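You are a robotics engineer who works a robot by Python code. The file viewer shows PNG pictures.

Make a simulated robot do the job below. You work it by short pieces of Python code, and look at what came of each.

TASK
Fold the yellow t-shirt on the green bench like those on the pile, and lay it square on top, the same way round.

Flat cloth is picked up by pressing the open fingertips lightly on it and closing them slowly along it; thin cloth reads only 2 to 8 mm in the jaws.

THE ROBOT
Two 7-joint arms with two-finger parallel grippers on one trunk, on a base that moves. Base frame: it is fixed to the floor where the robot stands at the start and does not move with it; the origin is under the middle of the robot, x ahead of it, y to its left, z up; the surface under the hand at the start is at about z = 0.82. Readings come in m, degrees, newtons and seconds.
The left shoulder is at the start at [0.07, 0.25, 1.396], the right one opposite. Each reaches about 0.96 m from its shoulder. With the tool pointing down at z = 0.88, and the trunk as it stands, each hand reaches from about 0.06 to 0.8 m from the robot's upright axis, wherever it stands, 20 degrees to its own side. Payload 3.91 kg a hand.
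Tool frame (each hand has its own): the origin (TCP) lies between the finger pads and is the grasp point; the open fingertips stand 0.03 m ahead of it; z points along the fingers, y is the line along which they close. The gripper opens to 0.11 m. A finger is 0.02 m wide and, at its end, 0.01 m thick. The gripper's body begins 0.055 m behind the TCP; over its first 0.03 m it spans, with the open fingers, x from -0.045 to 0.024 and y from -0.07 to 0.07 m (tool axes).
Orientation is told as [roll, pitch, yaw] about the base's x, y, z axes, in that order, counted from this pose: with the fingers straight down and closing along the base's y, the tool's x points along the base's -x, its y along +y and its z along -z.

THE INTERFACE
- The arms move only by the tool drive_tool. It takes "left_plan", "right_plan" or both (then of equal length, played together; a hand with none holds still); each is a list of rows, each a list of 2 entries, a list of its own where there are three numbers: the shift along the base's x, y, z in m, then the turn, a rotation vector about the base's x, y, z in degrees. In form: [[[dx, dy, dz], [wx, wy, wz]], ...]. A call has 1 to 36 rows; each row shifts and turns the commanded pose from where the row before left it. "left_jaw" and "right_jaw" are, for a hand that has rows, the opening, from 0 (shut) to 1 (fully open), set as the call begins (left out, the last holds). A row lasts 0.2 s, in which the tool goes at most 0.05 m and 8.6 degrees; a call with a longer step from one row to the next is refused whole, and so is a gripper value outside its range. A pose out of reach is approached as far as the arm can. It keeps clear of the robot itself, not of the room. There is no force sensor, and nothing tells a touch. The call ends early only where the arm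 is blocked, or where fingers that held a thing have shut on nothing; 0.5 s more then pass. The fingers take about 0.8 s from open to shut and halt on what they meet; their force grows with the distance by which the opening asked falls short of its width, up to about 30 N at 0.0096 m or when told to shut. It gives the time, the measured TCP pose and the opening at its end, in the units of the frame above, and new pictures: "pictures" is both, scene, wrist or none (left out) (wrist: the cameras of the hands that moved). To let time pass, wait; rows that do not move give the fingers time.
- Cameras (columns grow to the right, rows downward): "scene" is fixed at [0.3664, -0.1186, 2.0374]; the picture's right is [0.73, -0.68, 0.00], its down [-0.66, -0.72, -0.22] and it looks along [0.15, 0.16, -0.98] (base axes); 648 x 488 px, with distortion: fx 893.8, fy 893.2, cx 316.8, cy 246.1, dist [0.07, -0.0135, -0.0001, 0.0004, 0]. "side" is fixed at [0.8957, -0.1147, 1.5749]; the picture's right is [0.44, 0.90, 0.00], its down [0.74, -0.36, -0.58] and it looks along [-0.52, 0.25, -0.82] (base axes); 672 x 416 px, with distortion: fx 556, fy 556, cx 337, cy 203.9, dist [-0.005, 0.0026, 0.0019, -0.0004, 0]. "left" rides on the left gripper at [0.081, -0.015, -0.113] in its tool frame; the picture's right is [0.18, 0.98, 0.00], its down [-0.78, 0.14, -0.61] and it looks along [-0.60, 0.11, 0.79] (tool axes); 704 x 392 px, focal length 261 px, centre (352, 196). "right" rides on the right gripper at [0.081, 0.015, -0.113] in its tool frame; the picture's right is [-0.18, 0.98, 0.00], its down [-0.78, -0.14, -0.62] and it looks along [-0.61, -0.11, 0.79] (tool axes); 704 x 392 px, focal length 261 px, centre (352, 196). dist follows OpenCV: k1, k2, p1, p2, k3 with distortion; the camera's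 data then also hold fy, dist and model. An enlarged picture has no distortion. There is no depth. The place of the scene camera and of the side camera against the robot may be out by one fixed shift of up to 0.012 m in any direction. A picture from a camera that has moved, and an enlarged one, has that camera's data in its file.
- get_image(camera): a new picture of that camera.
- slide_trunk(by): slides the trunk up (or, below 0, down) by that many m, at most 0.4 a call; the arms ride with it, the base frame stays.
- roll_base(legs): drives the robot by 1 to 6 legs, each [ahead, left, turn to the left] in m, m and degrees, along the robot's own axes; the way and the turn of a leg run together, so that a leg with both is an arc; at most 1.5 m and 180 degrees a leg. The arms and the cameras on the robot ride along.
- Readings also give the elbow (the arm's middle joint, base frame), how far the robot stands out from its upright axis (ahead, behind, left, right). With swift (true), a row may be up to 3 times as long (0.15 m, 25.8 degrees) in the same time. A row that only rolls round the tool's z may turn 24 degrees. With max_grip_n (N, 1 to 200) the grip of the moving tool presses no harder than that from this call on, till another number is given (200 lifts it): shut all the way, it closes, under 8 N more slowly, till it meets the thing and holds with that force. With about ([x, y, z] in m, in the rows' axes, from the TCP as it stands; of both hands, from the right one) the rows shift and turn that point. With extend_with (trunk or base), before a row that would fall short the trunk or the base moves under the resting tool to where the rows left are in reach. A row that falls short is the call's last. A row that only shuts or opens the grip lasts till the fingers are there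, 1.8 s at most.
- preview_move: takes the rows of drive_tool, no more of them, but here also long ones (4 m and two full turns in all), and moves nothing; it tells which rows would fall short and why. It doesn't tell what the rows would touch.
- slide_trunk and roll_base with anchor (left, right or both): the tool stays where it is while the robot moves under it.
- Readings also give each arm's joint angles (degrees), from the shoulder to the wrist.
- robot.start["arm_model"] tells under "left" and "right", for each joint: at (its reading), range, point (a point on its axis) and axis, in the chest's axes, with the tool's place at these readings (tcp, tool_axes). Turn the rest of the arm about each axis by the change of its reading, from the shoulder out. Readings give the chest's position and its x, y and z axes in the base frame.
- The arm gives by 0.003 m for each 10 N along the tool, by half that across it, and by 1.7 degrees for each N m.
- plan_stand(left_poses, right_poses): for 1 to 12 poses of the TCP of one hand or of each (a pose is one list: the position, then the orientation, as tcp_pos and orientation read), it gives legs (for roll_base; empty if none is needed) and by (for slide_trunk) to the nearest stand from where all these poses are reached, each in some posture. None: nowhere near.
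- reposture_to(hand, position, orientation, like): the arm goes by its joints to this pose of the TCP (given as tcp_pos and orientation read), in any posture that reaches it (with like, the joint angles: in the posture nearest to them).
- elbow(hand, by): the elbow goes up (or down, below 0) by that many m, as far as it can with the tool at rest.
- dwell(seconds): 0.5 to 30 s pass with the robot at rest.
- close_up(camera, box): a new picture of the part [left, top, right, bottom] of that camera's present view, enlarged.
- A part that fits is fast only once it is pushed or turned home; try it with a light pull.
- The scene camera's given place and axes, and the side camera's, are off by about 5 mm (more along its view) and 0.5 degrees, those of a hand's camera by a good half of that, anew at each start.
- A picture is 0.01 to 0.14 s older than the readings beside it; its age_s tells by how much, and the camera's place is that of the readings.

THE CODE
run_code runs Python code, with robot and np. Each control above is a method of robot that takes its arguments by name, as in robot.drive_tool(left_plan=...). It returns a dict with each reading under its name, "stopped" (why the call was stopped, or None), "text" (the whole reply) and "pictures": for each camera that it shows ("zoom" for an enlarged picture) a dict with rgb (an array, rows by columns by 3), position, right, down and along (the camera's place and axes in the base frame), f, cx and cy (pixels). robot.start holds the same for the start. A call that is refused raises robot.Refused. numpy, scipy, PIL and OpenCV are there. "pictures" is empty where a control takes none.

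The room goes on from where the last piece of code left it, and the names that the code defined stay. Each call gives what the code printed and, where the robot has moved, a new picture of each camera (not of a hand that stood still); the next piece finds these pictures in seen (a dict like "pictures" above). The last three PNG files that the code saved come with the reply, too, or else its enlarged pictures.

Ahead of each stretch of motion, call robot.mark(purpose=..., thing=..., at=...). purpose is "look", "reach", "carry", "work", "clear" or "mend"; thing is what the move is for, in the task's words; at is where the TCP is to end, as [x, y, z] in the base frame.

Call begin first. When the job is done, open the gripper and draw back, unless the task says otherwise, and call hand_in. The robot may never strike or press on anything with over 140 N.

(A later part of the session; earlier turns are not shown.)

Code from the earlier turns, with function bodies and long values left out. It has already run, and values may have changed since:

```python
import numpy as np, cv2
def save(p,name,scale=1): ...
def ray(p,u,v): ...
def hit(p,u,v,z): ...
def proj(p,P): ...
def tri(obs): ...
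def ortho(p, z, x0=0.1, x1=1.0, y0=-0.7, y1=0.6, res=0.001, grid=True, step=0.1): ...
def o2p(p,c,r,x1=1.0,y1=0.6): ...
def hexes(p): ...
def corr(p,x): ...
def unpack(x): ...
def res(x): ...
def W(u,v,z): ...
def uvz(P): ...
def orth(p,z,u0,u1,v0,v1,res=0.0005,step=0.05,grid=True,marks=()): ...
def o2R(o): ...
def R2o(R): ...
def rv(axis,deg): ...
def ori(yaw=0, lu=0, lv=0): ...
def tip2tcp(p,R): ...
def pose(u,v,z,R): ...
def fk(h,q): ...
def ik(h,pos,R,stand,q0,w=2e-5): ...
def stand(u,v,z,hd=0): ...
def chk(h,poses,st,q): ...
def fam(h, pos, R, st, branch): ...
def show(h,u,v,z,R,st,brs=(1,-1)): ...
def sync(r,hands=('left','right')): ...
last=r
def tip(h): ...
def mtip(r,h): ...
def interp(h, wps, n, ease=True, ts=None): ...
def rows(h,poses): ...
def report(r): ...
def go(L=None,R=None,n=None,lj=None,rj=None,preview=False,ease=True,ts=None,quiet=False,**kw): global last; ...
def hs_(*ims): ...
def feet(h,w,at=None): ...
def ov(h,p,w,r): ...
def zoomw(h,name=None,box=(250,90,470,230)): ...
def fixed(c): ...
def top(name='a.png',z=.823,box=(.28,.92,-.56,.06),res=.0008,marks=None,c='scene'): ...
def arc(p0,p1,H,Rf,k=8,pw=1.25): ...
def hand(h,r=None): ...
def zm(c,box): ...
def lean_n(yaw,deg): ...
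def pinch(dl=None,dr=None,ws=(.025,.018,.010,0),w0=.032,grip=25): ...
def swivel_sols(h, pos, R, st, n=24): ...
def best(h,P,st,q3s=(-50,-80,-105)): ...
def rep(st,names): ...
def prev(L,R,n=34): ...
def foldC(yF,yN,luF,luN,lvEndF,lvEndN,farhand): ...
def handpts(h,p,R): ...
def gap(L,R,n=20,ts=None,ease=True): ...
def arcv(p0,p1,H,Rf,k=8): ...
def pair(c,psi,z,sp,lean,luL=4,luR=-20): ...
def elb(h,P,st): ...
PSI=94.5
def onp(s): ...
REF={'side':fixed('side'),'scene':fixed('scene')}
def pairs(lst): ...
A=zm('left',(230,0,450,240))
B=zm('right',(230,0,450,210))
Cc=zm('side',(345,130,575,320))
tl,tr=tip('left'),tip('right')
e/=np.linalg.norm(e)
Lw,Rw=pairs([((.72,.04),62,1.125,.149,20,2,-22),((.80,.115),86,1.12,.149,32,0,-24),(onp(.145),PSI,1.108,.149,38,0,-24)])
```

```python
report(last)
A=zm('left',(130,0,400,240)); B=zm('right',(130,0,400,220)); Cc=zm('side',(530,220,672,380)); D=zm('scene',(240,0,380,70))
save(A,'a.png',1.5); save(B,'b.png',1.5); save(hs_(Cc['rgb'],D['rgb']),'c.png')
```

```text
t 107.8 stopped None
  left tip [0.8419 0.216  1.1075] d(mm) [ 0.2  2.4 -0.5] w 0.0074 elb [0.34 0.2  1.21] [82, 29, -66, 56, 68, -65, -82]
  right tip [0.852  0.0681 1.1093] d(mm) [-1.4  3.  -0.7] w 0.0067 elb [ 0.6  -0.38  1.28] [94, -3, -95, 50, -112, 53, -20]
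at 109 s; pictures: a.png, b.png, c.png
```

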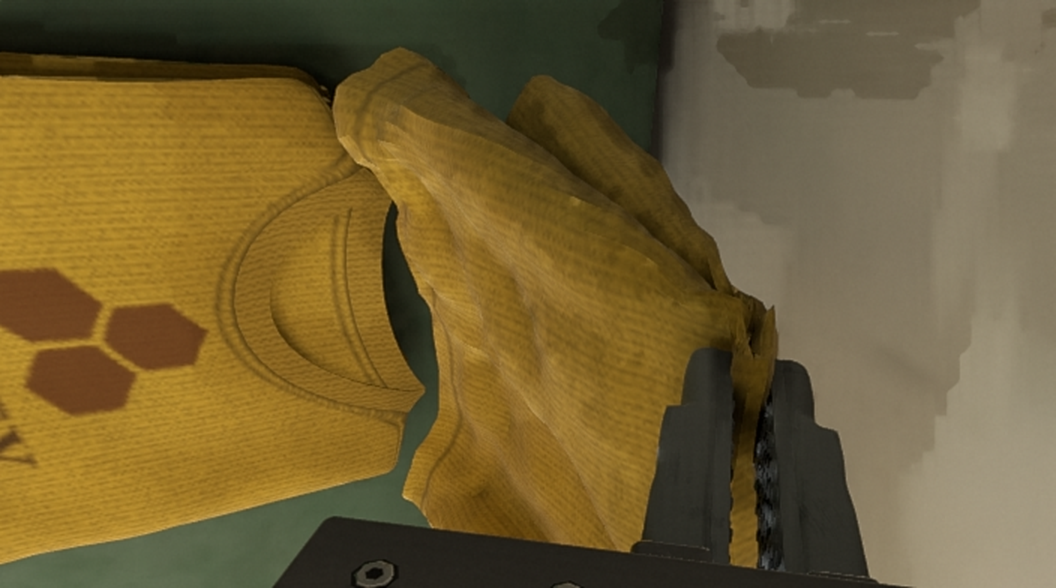

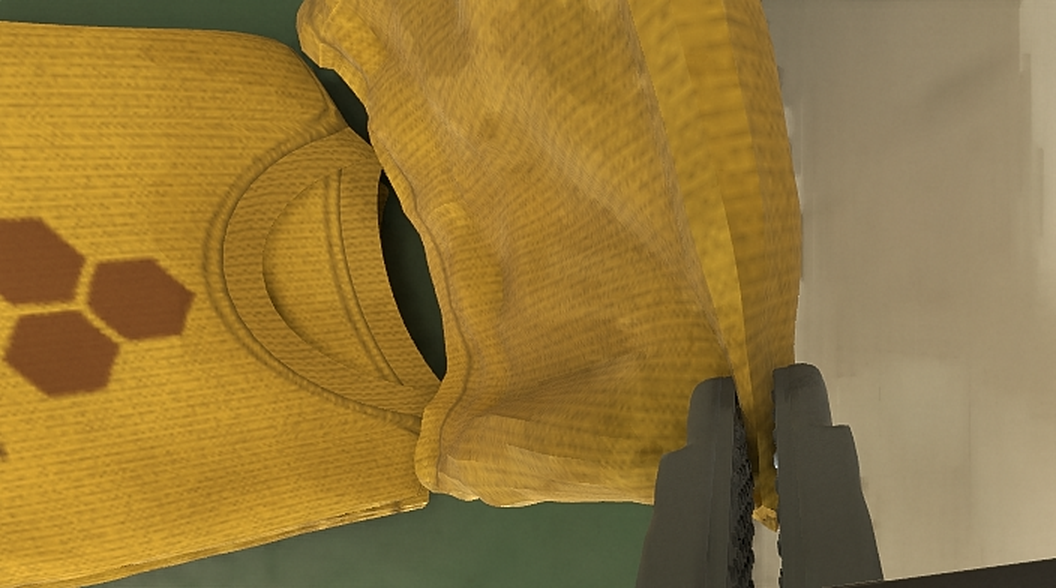

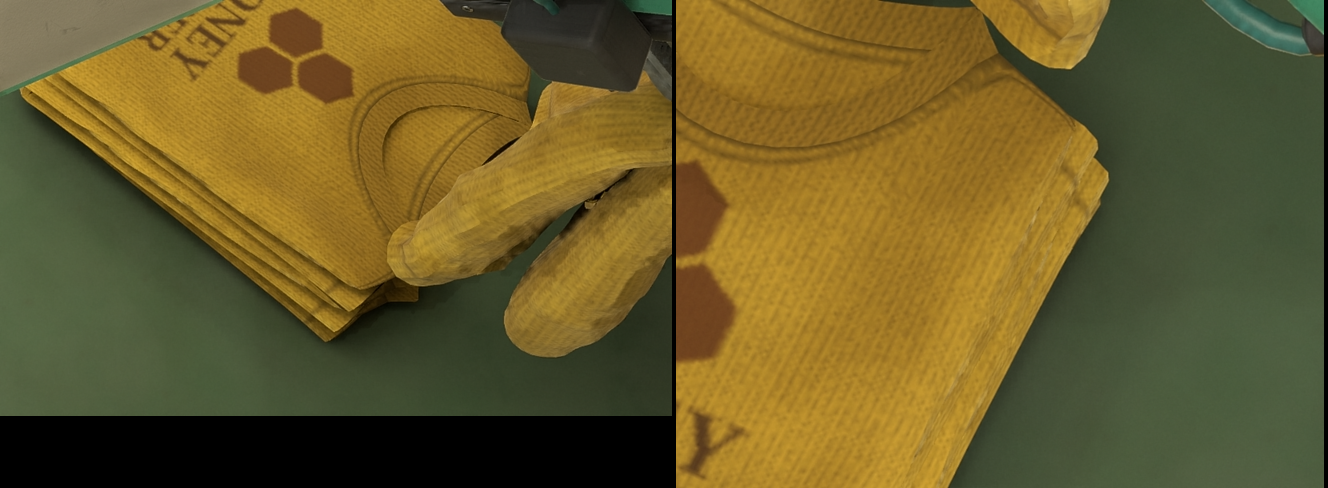

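```python
def t3(o): X,e=tri(o); return uvz(X),e
print('hem right',t3([(A,404/1.5,495/1.5),(B,420/1.5,465/1.5),(Cc,388,255)]))
print('hem right',t3([(B,420/1.5,465/1.5),(Cc,388,255),(D,1040-676,62)]))
print('hem left',t3([(A,335/1.5,105/1.5),(B,298/1.5,25/1.5),(Cc,541,90)]))
print('pile hex',t3([(A,155/1.5,336/1.5),(B,140/1.5,298/1.5),(Cc,326,78)]))
print('pile collar R',t3([(A,426/1.5,392/1.5)]+[(REF['side'],590,323)]))
for nm,p,q in(('A',A,(155/1.5,336/1.5)),('B',B,(140/1.5,298/1.5)),('C',Cc,(326,78))): print(nm,uvz(hit(p,*q,.872)))
for z in(.89,.91,.93): print(z,uvz(hit(Cc,520,335,z)),uvz(hit(A,535/1.5,78/1.5,z)))
```

```text
hem right (array([0.8084, 0.0473, 0.9089]), [0.0043, 0.0069, 0.0042])
hem right (array([0.8093, 0.0525, 0.8951]), [0.0019, 0.0011, 0.0019])
hem left (array([0.8047, 0.2291, 0.8685]), [0.0053, 0.0153, 0.012])
pile hex (array([0.7254, 0.1292, 0.8784]), [0.002, 0.003, 0.0012])
pile collar R (array([0.8333, 0.081 , 0.8696]), [0.0022, 0.0022])
A [0.7271 0.1256 0.872 ]
B [0.7219 0.1315 0.872 ]
C [0.7254 0.1327 0.872 ]
0.89 [0.8776 0.0656 0.89  ] [0.8818 0.2499 0.89  ]
0.91 [0.8757 0.0526 0.91  ] [0.8728 0.2524 0.91  ]
0.93 [0.8739 0.0396 0.93  ] [0.8638 0.255  0.93  ]
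at 109 s; pictures: none, as the robot has not moved
```

```python
PC=np.array([.703,.1255])
lay=[(onp(.164),PSI,1.095,.149,37,0,-24),(onp(.162),PSI,1.073,.149,34,0,-24),(onp(.11),PSI,1.07,.149,27,0,-24),(onp(.05),PSI,1.055,.149,23,0,-24),(onp(-.01),PSI,1.015,.149,25,0,-24)]
Lw,Rw=pairs(lay)
ps={h:interp(h,w,16) for h,w in(('left',Lw),('right',Rw))}
pv=robot.preview_move(**{h+'_plan':rows(h,ps[h]) for h in ps})['text']; print(pv)
if pv.startswith('every'):
    r=go(Lw,Rw,n=16,pictures='wrist')
    save(zm('side',(430,160,672,400)),'a.png',1.5)
```

```text
every row is in reach
t 113.4 stopped None
  left tip [0.6865 0.2006 1.0142] d(mm) [-0.6  1.6 -0.8] w 0.0074 elb [0.23 0.27 1.18] [73, 47, -69, 85, 69, -73, -69]
  right tip [0.6974 0.0519 1.0166] d(mm) [-1.5  1.5 -0.4] w 0.0067 elb [ 0.62 -0.41  1.25] [89, 2, -97, 75, -116, 59, 2]
at 114 s; pictures: scene, right, left, side, a.png
```

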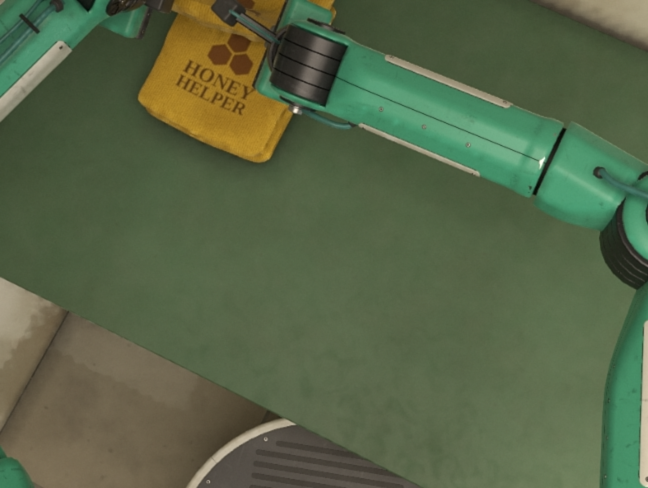

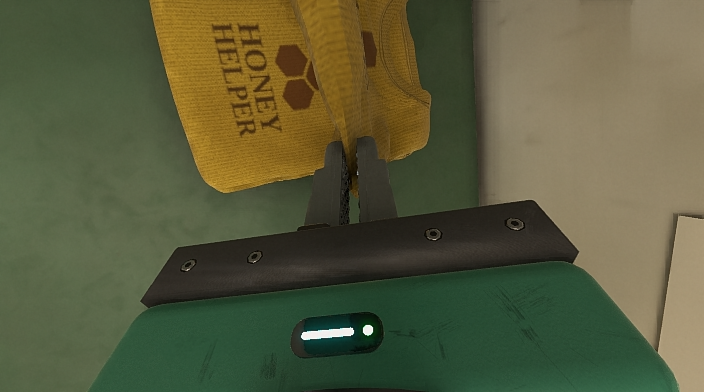

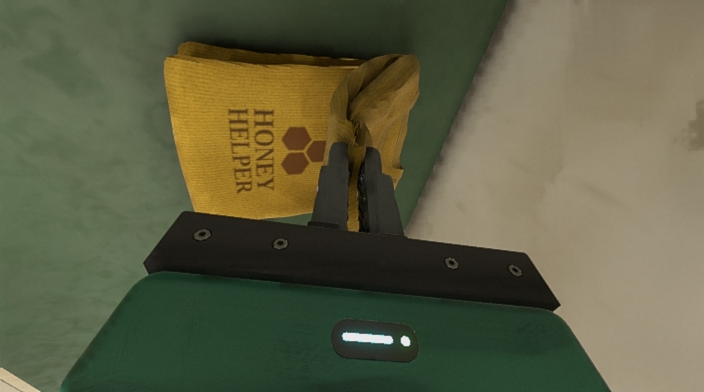

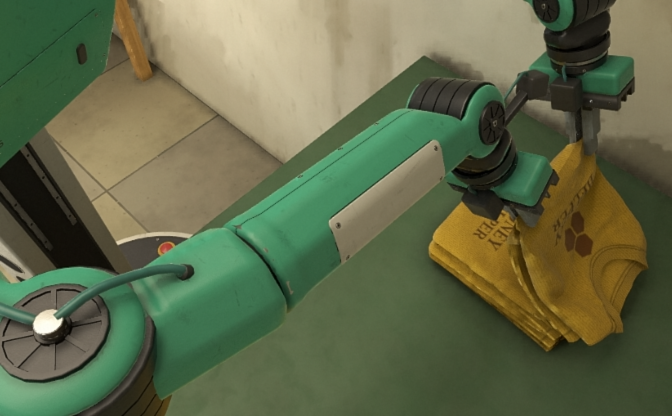

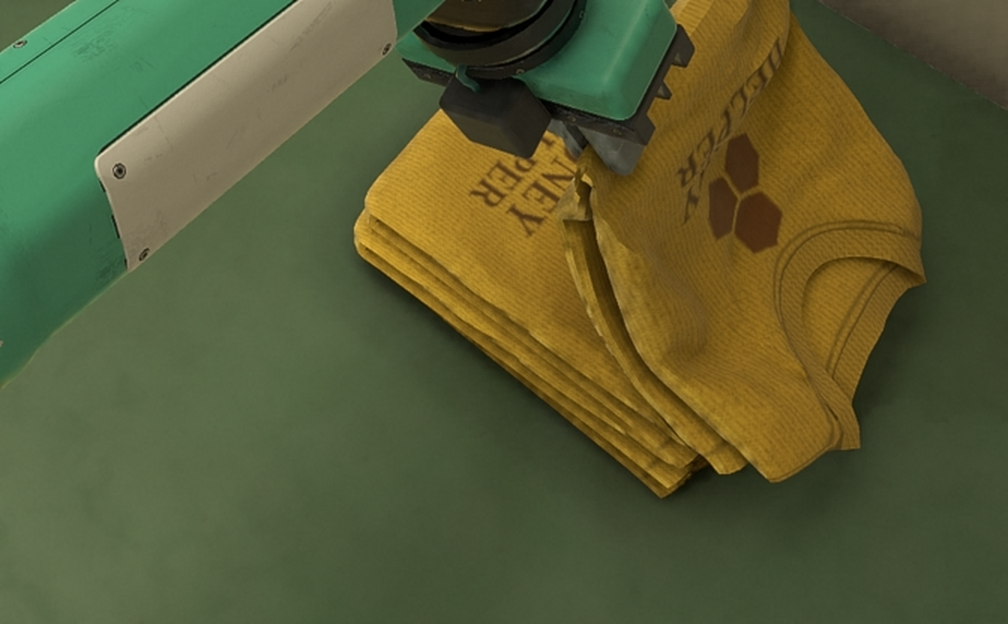

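```python
Lw,Rw=pairs([(onp(-.05),PSI,.975,.149,29,0,-24),(onp(-.078),PSI,.935,.149,34,0,-24),(onp(-.09),PSI,.905,.149,38,0,-24)])
st=stand(.093,-.3503,1.256,20.8); print([elb('left',l,st) for l in Lw])
r=go(Lw,Rw,n=9,pictures='wrist')
save(zm('side',(410,140,672,380)),'a.png',1.5)
def cmpz(c,z,name=None):
    a=orth(fixed(c),z,.52,.89,-.03,.29,res=.0005); 
    ref=orth(REF[c],.868,.52,.89,-.03,.29,res=.0005,grid=False).astype(int)
    m=((ref[...,0]-ref[...,2]>55)&(ref[...,0]>ref[...,1])).astype(np.uint8)
    out=np.array([(.826,.084),(.815,.071),(.811,.037),(.60,.024),(.589,.04),(.580,.18),(.588,.213),(.79,.236),(.805,.205),(.821,.191),(.812,.14)])
    cv2.polylines(a,[np.stack([(.29-out[:,1])/.0005,(.89-out[:,0])/.0005],1).astype(np.int32)],True,(255,0,0),1)
    return a
save(hs_(cmpz('side',.888),cmpz('scene',.888)),'b.png')
```

```text
[(np.float64(0.56), array([0.19, 0.29, 1.23])), (np.float64(0.532), array([0.16, 0.29, 1.23])), (np.float64(0.523), array([0.15, 0.3 , 1.22]))]
t 115.9 stopped None
  left tip [0.6069 0.1939 0.9053] d(mm) [-0.6  1.2  0.3] w 0.0074 elb [0.12 0.29 1.14] [54, 60, -70, 102, 51, -49, -57]
  right tip [0.6171 0.0455 0.9068] d(mm) [-2.   1.3 -0.2] w 0.0067 elb [ 0.6  -0.39  1.19] [81, -2, -108, 85, -145, 63, 26]
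at 118 s; pictures: scene, right, left, side, a.png, b.png
```

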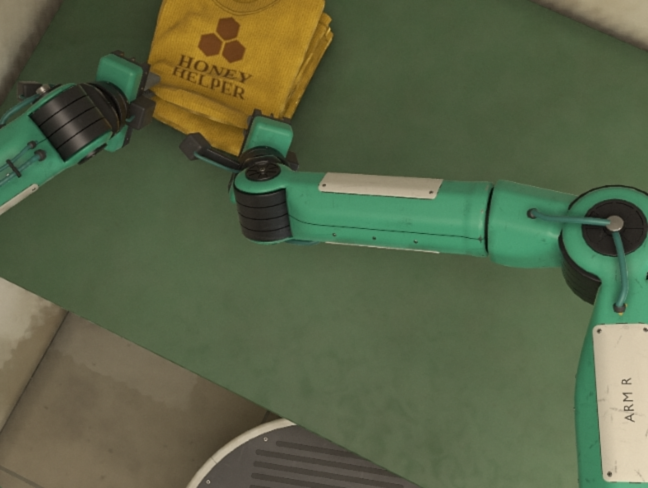

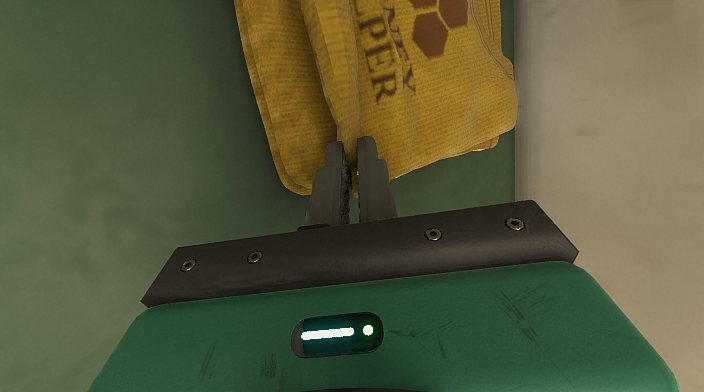

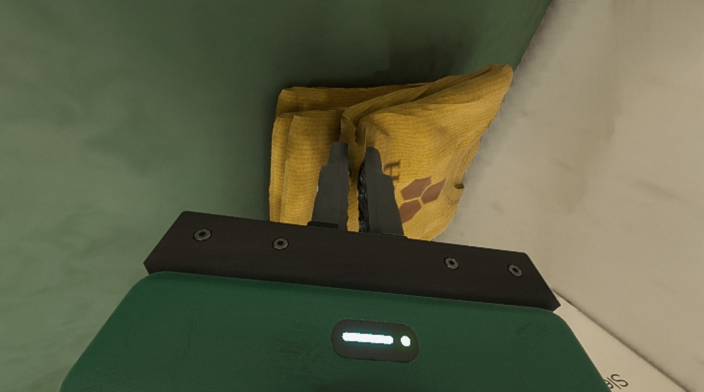

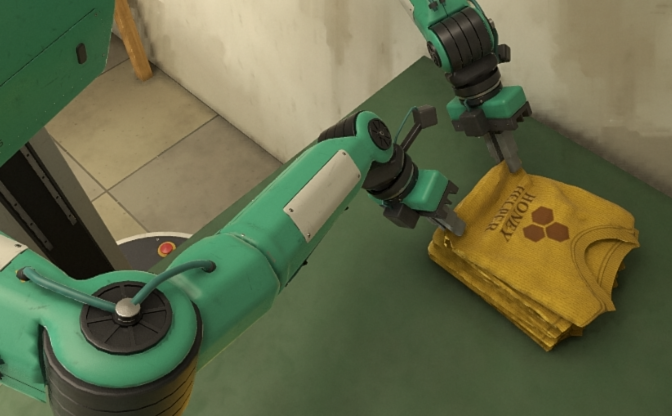

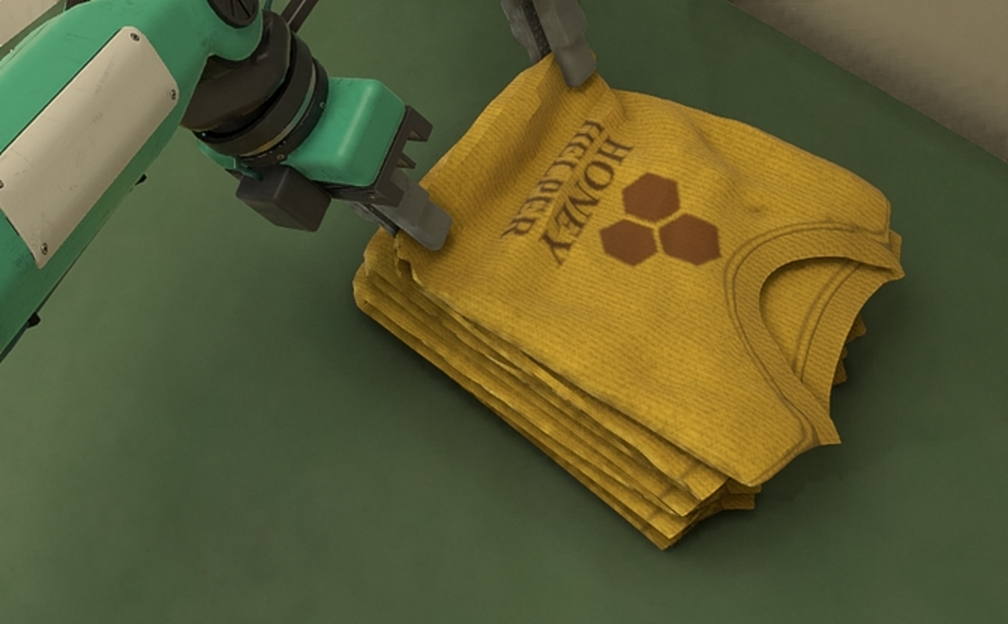

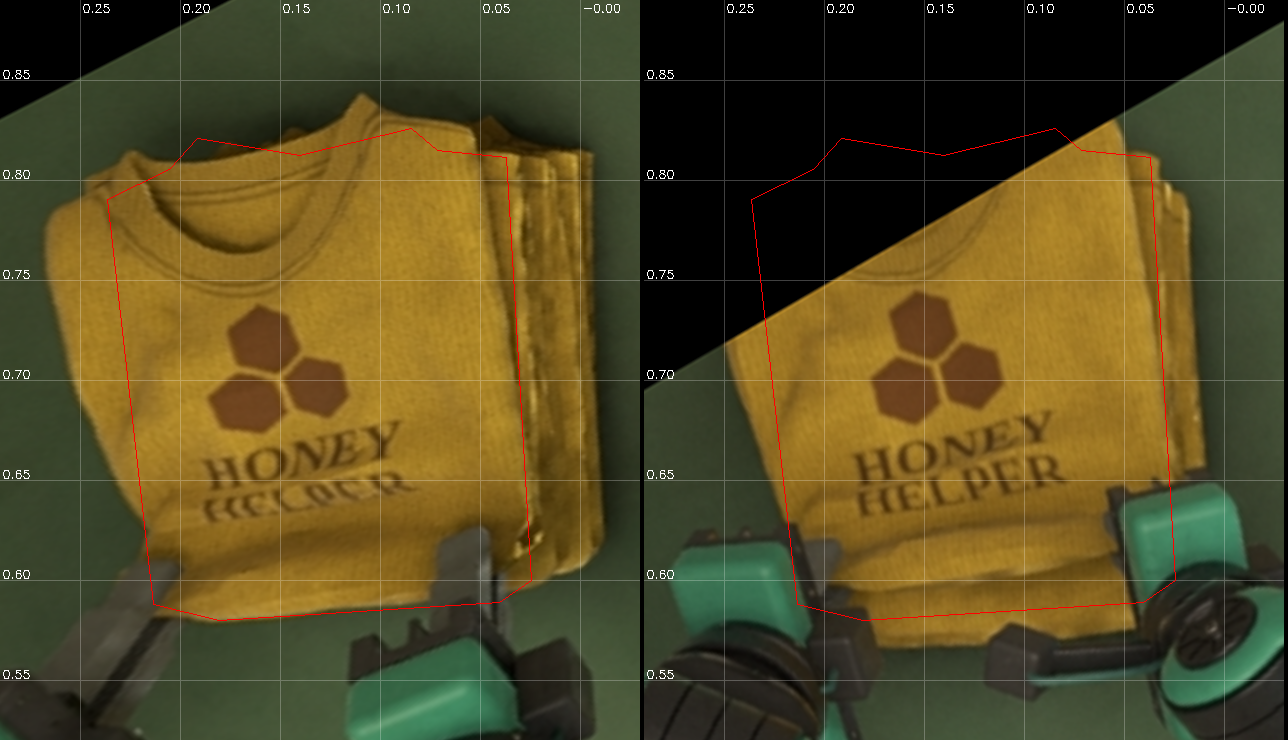

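```python
def hexc(p,minA=300):
    im=cv2.GaussianBlur(p['rgb'],(5,5),0).astype(float); m=((im[...,0]>60)&(im[...,1]<0.64*im[...,0])&(im[...,2]<70)&(im[...,0]<150)).astype(np.uint8)
    m=cv2.morphologyEx(m,cv2.MORPH_OPEN,np.ones((7,7),np.uint8))
    n,l,st,ce=cv2.connectedComponentsWithStats(m,connectivity=4)
    o=sorted([(st[i,4],ce[i]) for i in range(1,n) if st[i,4]>minA],key=lambda a:-a[0])[:3]
    q=[(uvz(hit(p,*c,.89)),c) for _,c in o]; q.sort(key=lambda a:-a[0][0]); rest=sorted(q[1:],key=lambda a:-a[0][1])
    return [q[0][1],rest[0][1],rest[1][1]]
def meas():
    a=zm('side',(490,180,600,280)); b=zm('scene',(170,0,290,90)); ha,hb=hexc(a),hexc(b)
    H=np.array([t3([(a,*x),(b,*y)])[0] for x,y in zip(ha,hb)]); print(H)
    d=H[1]-H[2]; e=H[0]-(H[1]+H[2])/2
    print('centre',H.mean(0),'angle',np.degrees(np.arctan2(-d[0],d[1])),np.degrees(np.arctan2(e[1],e[0])))
meas()
H0=np.array([t3([(REF['side'],*x),(REF['scene'],*y)])[0] for x,y in zip([(546.5,249.6),(534.9,232.),(523.3,246.5)],[(238.8,41.),(219.4,54.),(240.8,63.9)])]); print(H0,H0.mean(0))
d=H0[1]-H0[2]; e=H0[0]-(H0[1]+H0[2])/2; print(np.degrees(np.arctan2(-d[0],d[1])),np.degrees(np.arctan2(e[1],e[0])))
save(hs_(cmpz('side',.9),cmpz('scene',.9)),'b.png')
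save(hs_(zoomw('left',box=(250,40,530,250)),zoomw('right',box=(240,0,540,220))),'a.png')
```

```text
[[0.7221 0.1453 0.9034]
 [0.6908 0.1549 0.9009]
 [0.6992 0.1234 0.8981]]
centre [0.704  0.1412 0.9008] angle 14.900757805064309 12.769670098804639
[[0.7246 0.1321 0.8724]
 [0.6948 0.1459 0.8713]
 [0.6976 0.1132 0.8698]] [0.7057 0.1304 0.8712]
4.89964892928612 5.114817848536211
at 125 s; pictures: b.png, a.png
```

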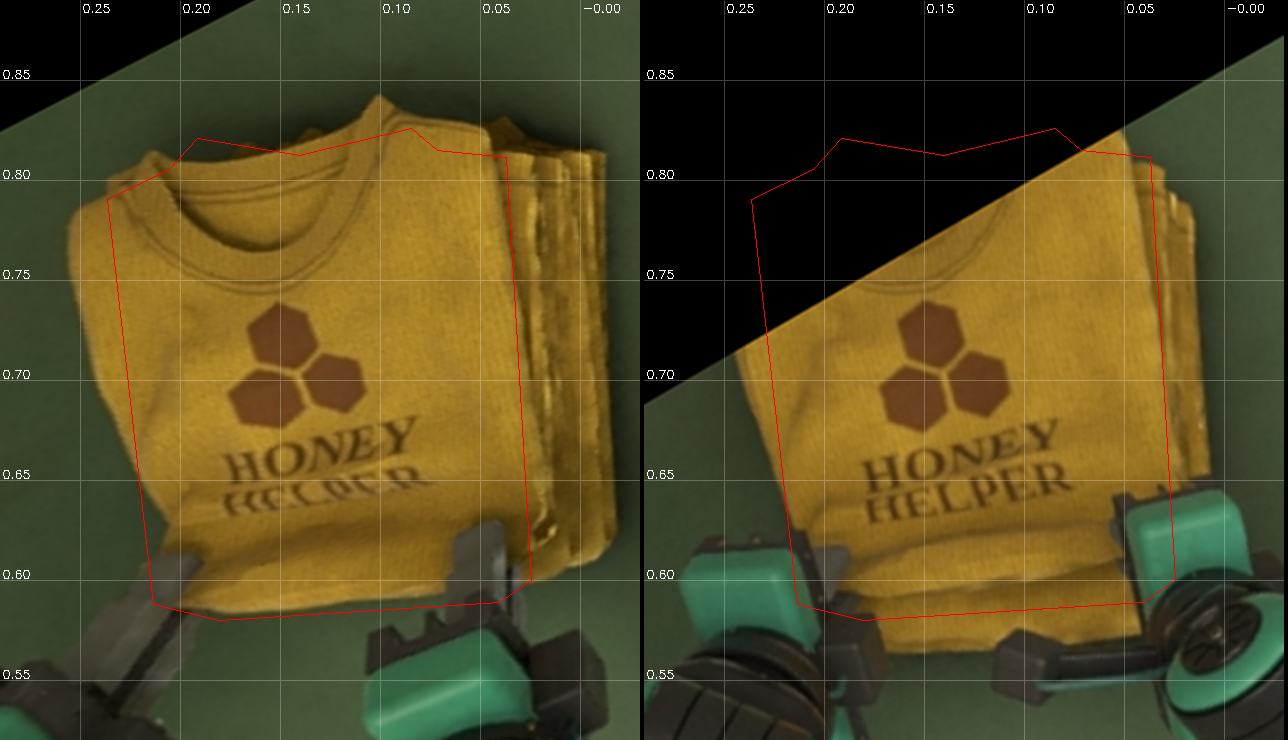

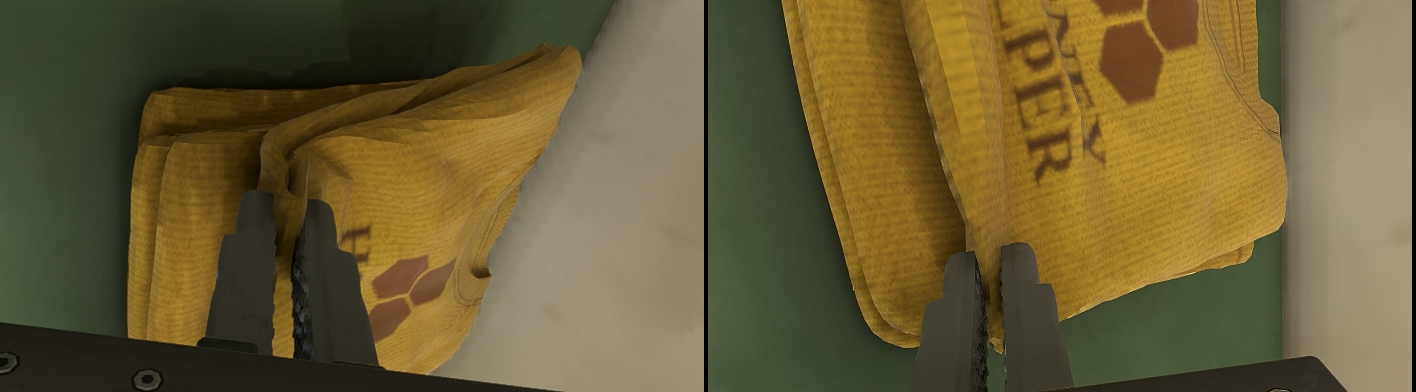

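```python
Lw,Rw=pairs([((.6065,.1145),89,.902,.149,38,0,-24)]); print(Lw[0][:3],Rw[0][:3],tip('left'),tip('right'))
r=go(Lw,Rw,n=5,pictures='wrist'); meas()
save(hs_(cmpz('side',.9),cmpz('scene',.9)),'b.png')
```

```text
(np.float64(0.6078002042795777), np.float64(0.18898865328915115), 0.902) (np.float64(0.6051997957204224), np.float64(0.040011346710848855), 0.904) [0.6074 0.1927 0.905 ] [0.6191 0.0442 0.907 ]
t 130.3 stopped None
  left tip [0.6073 0.1906 0.902 ] d(mm) [-0.5  1.6  0. ] w 0.0074 elb [0.12 0.29 1.14] [55, 60, -70, 101, 56, -46, -65]
  right tip [0.6037 0.0419 0.904 ] d(mm) [-1.5  1.9  0. ] w 0.0067 elb [ 0.59 -0.38  1.18] [80, -4, -108, 86, -146, 69, 32]
[[0.7151 0.1352 0.9024]
 [0.6852 0.1457 0.9003]
 [0.6883 0.1124 0.907 ]]
centre [0.6962 0.1311 0.9032] angle 5.235726892009673 12.257654210338947
at 131 s; pictures: scene, right, left, side, b.png
```

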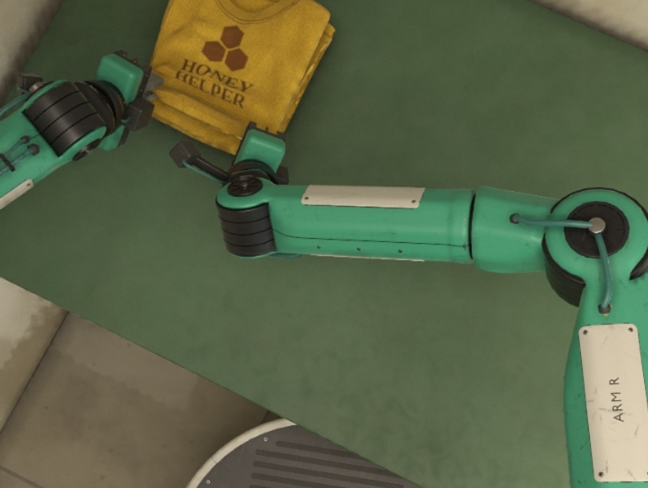

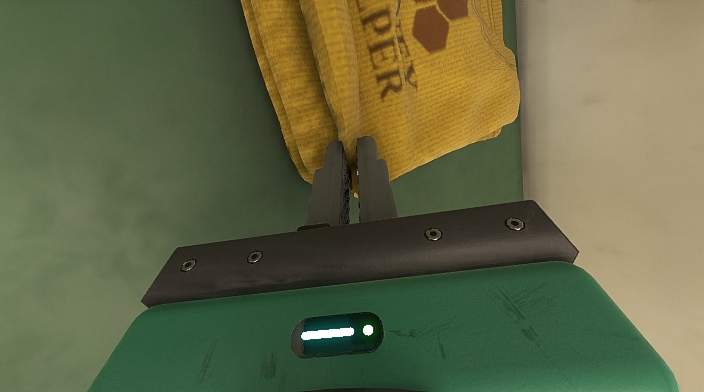

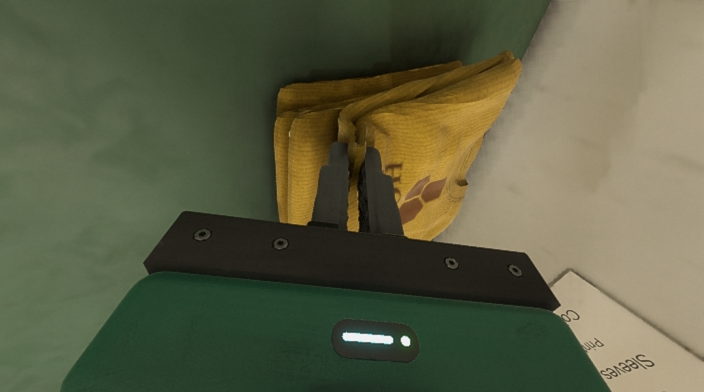

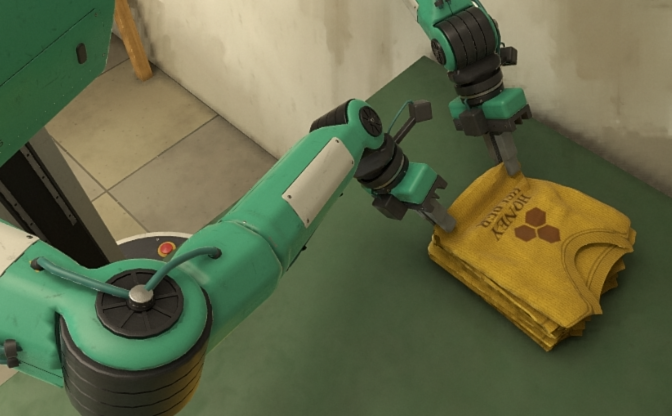

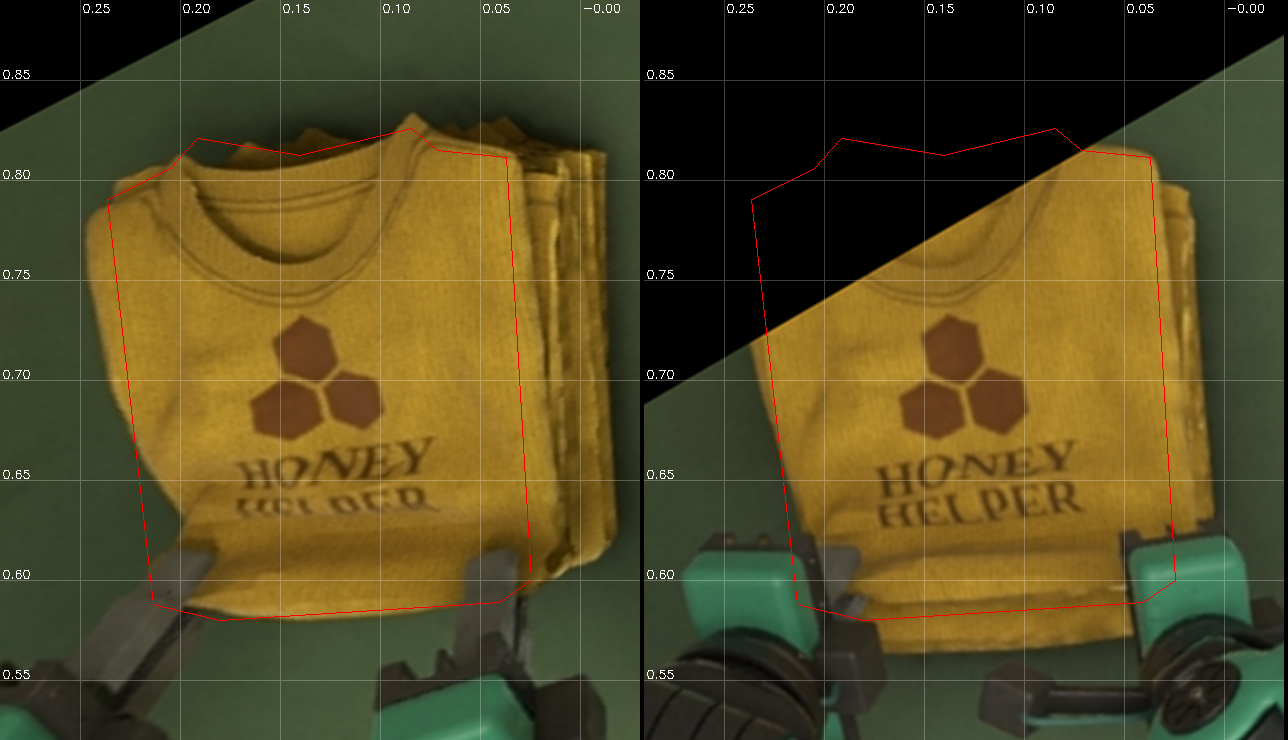

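```python
robot.mark(purpose='clear',thing='folded yellow t-shirt on the pile',at=W(.53,.18,.99).tolist())
Lw,Rw=pairs([((.603,.1145),89,.904,.149,38,0,-24),((.585,.114),89,.905,.149,35,0,-24),((.563,.113),89,.91,.149,28,0,-24),((.54,.10),89,.955,.155,15,0,-24)])
print([elb('left',l,st) for l in Lw])
r=go(Lw,Rw,n=8,ts=[0,2,4,5.8,8],lj=.028,rj=.028,ease=False,pictures='wrist')
save(zm('side',(410,140,672,380)),'a.png',1.5); meas()
save(hs_(cmpz('side',.897),cmpz('scene',.897)),'b.png')
```

```text
[(np.float64(0.526), array([0.14, 0.3 , 1.22])), (np.float64(0.516), array([0.14, 0.3 , 1.23])), (np.float64(0.51), array([0.13, 0.3 , 1.23])), (np.float64(0.508), array([0.14, 0.3 , 1.24]))]
t 133.2 stopped None
  left tip [0.5415 0.1781 0.9554] d(mm) [0.2 0.6 0.4] w 0.0285 elb [0.13 0.3  1.18] [66, 61, -72, 105, 73, -76, -69]
  right tip [0.5371 0.0237 0.9572] d(mm) [-1.5  1.2  0.2] w 0.0277 elb [ 0.61 -0.41  1.2 ] [82, 2, -96, 94, -124, 69, 28]
[[0.7184 0.1368 0.9024]
 [0.6881 0.1477 0.8999]
 [0.6954 0.1182 0.8894]]
centre [0.7006 0.1343 0.8972] angle 13.909555623881072 8.226675289833798
at 133 s; pictures: scene, right, left, side, a.png, b.png
```

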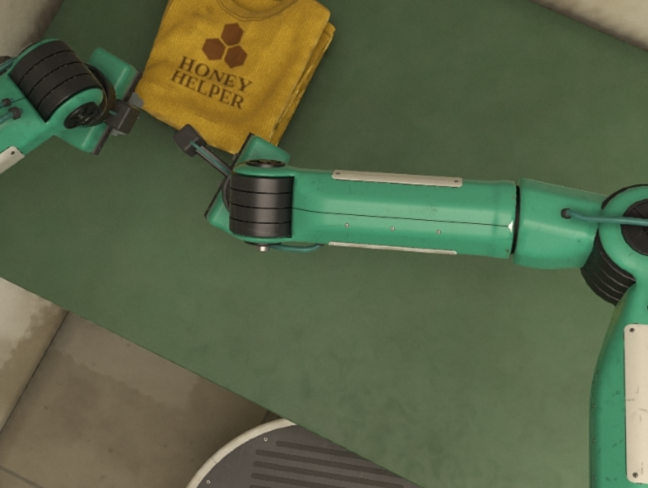

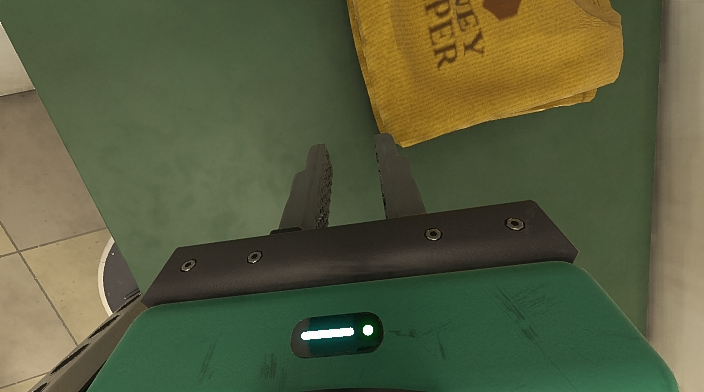

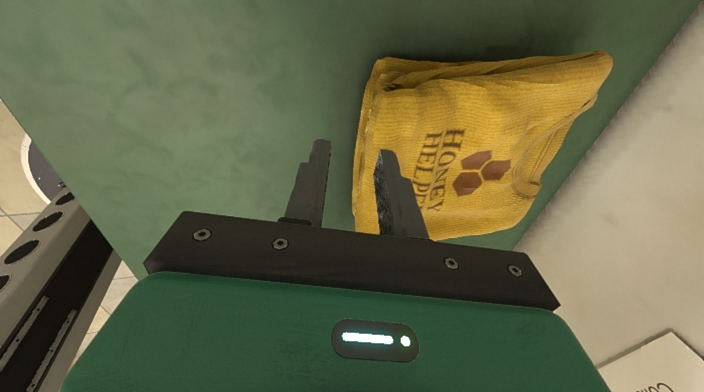

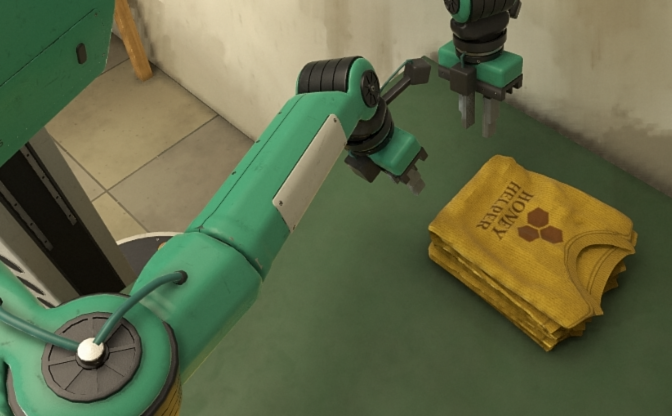

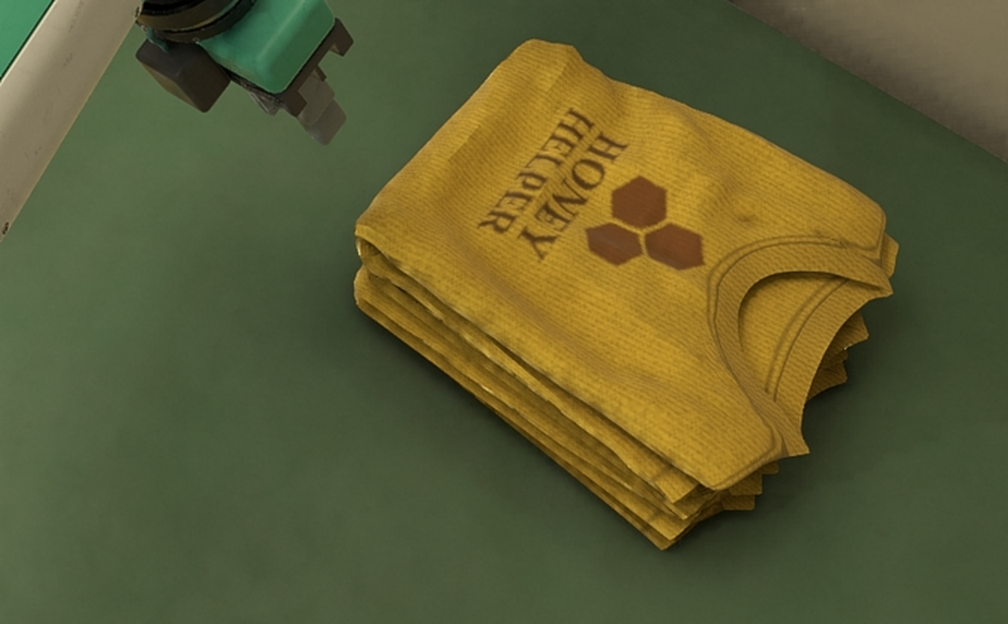

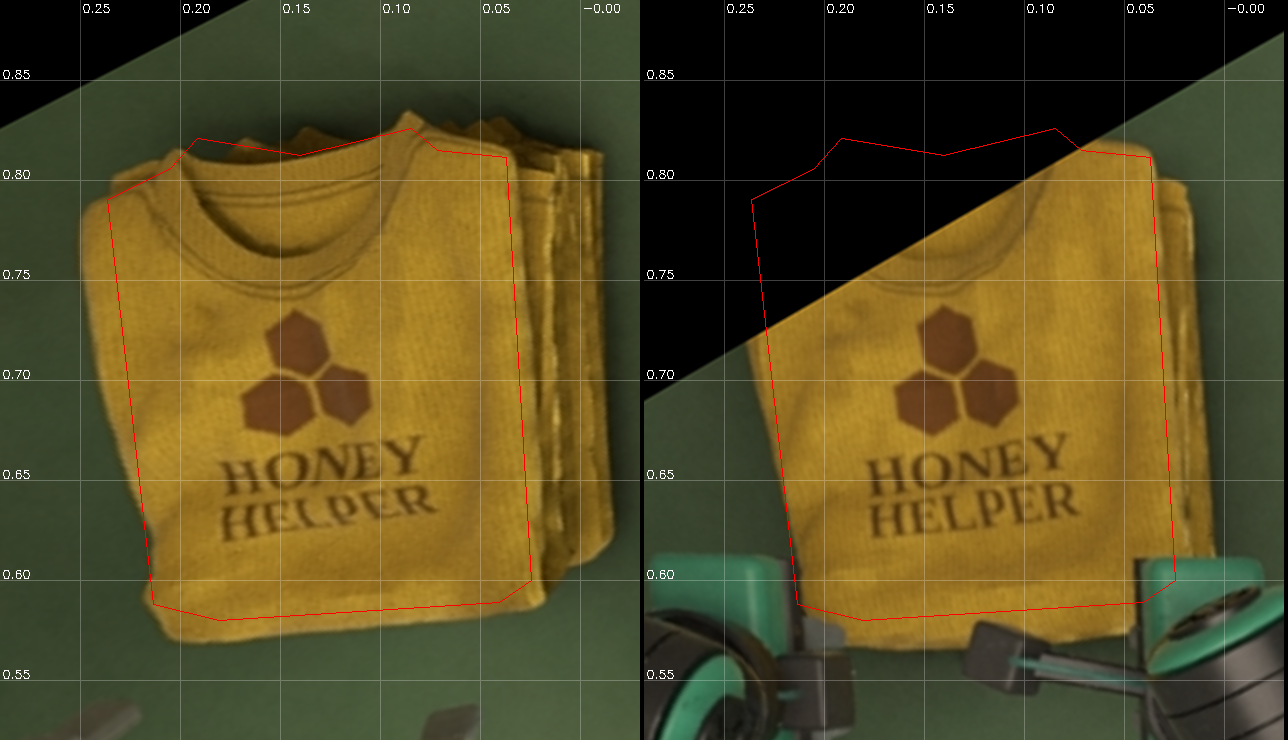

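```python
A=zm('left',(340,30,630,250)); save(A,'a.png',1.6)
B=zm('right',(330,0,640,165)); save(B,'b.png',1.6)
# height map by plane sweep between side and scene cameras
a=zm('side',(420,140,650,360)); b=zm('scene',(130,0,345,170))
def g(p,z):
    im=cv2.cvtColor(orth(p,z,.56,.84,0,.26,res=.0005,grid=False),cv2.COLOR_RGB2GRAY).astype(np.float32)
    return cv2.GaussianBlur(im,(0,0),1.2)-cv2.GaussianBlur(im,(0,0),6)
zs=np.arange(.865,.93,.002); sc_=[]
for z in zs:
    x,y=g(a,z),g(b,z); f=lambda q:cv2.GaussianBlur(q,(0,0),16)
    sc_.append(f(x*y)/np.sqrt(f(x*x)*f(y*y)+1e-6))
sc_=np.array(sc_); Hm=zs[sc_.argmax(0)]; Q=sc_.max(0)
for u in np.arange(.79,.58,-.025):
    print('%.3f'%u,' '.join(('%4d'%round((Hm[int((.84-u)/.0005),int((.26-v)/.0005)]-.82)*1000) if Q[int((.84-u)/.0005),int((.26-v)/.0005)]>.4 else '   .') for v in np.arange(.22,.03,-.02)))
```

```text
0.790    .    .    .    .    .    .    .    .   85   73
0.765    .    .    .    .    .    .   83   85    .   73
0.740    .    .    .   79   79   83   83   85   79   73
0.715    .    .    .   85   79   83   83    .   77   71
0.690   87    .    .   87   79   77   81   83   75    .
0.665   85    .   79   79   75   75   79   81    .   85
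0.640   81    .   79   79   79   81   81   77   75    .
0.615    .    .   83   81    .    .    .   75    .    .
0.590    .    .    .    .    .   83    .   59    .    .
at 133 s; pictures: a.png, b.png
```

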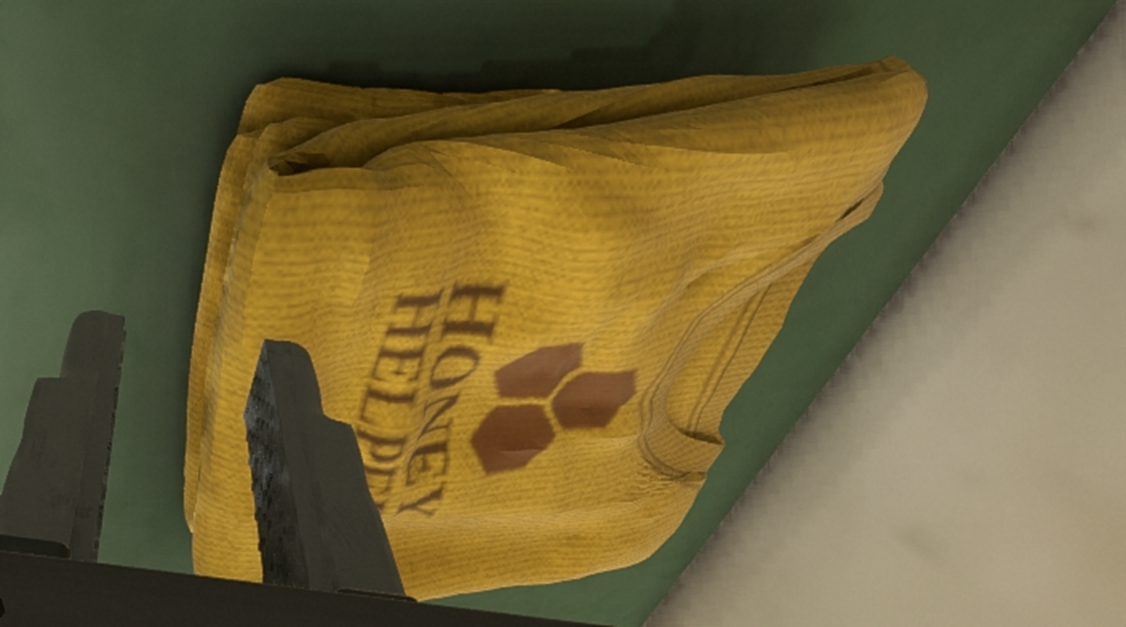

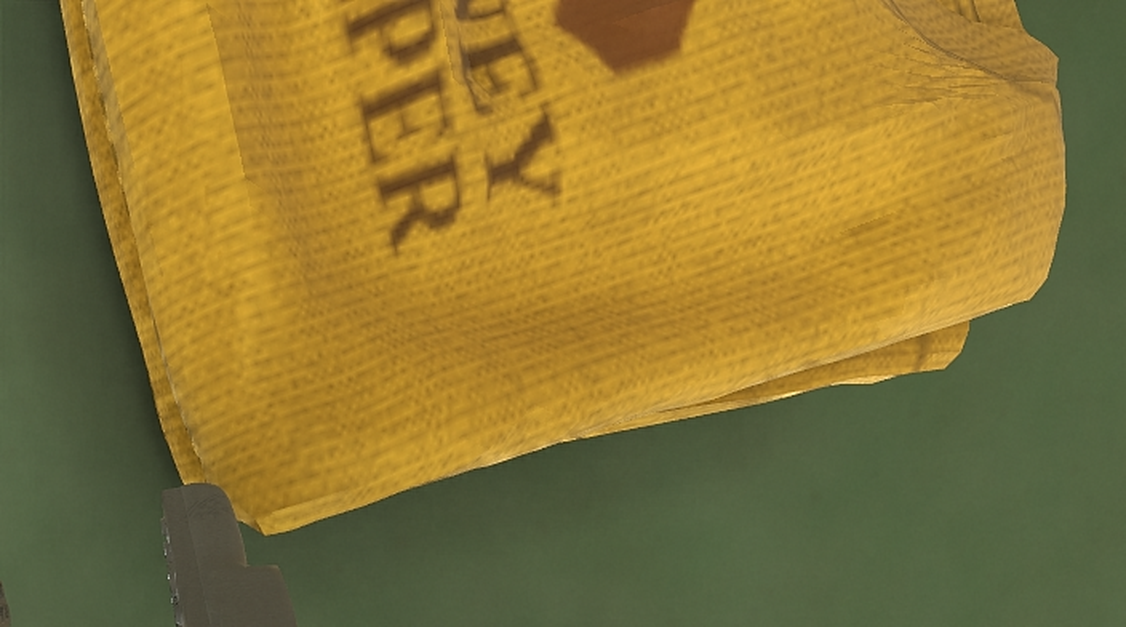

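```python
Lw=[(.535,.11,1.0,ori(-80,-15,0)),(.54,-.02,1.03,ori(-60,-15,0))]; Rw=[(.53,-.10,1.0,ori(-85,-12,-18)),(.53,-.30,1.03,ori(-80,-10,-8))]
print([elb('left',l,st) for l in Lw],gap(Lw,Rw,n=10,ts=[0,1,2]))
robot.mark(purpose='clear',thing='folded yellow t-shirt on the pile',at=tip2tcp(W(*Lw[-1][:3]),Lw[-1][3]).tolist())
r=go(Lw,Rw,ts=[0,1,2],lj=.11,rj=.11,pictures='wrist')
save(zm('side',(410,140,672,380)),'a.png',1.5); meas()
save(hs_(cmpz('side',.898),cmpz('scene',.898)),'b.png')
```

```text
[(np.float64(0.463), array([0.16, 0.3 , 1.25])), (np.float64(0.425), array([0.25, 0.26, 1.25]))] [0.053 0.058 0.065 0.073 0.083 0.092 0.101 0.11  0.117 0.121]
t 136.4 stopped None
  left tip [ 0.5388 -0.0192  1.0306] d(mm) [-1.2  0.8  0.6] w 0.1098 elb [0.25 0.26 1.17] [72, 44, -70, 120, 70, -94, -9]
  right tip [ 0.5284 -0.2991  1.0302] d(mm) [-1.6  0.9  0.2] w 0.1101 elb [ 0.63 -0.67  1.27] [92, 40, -94, 135, -104, 84, 17]
[[0.7184 0.1368 0.9024]
 [0.6882 0.1477 0.9   ]
 [0.6957 0.1185 0.8889]]
centre [0.7008 0.1344 0.8971] angle 14.520833902534964 7.930189064193859
at 136 s; pictures: scene, right, left, side, a.png, b.png
```

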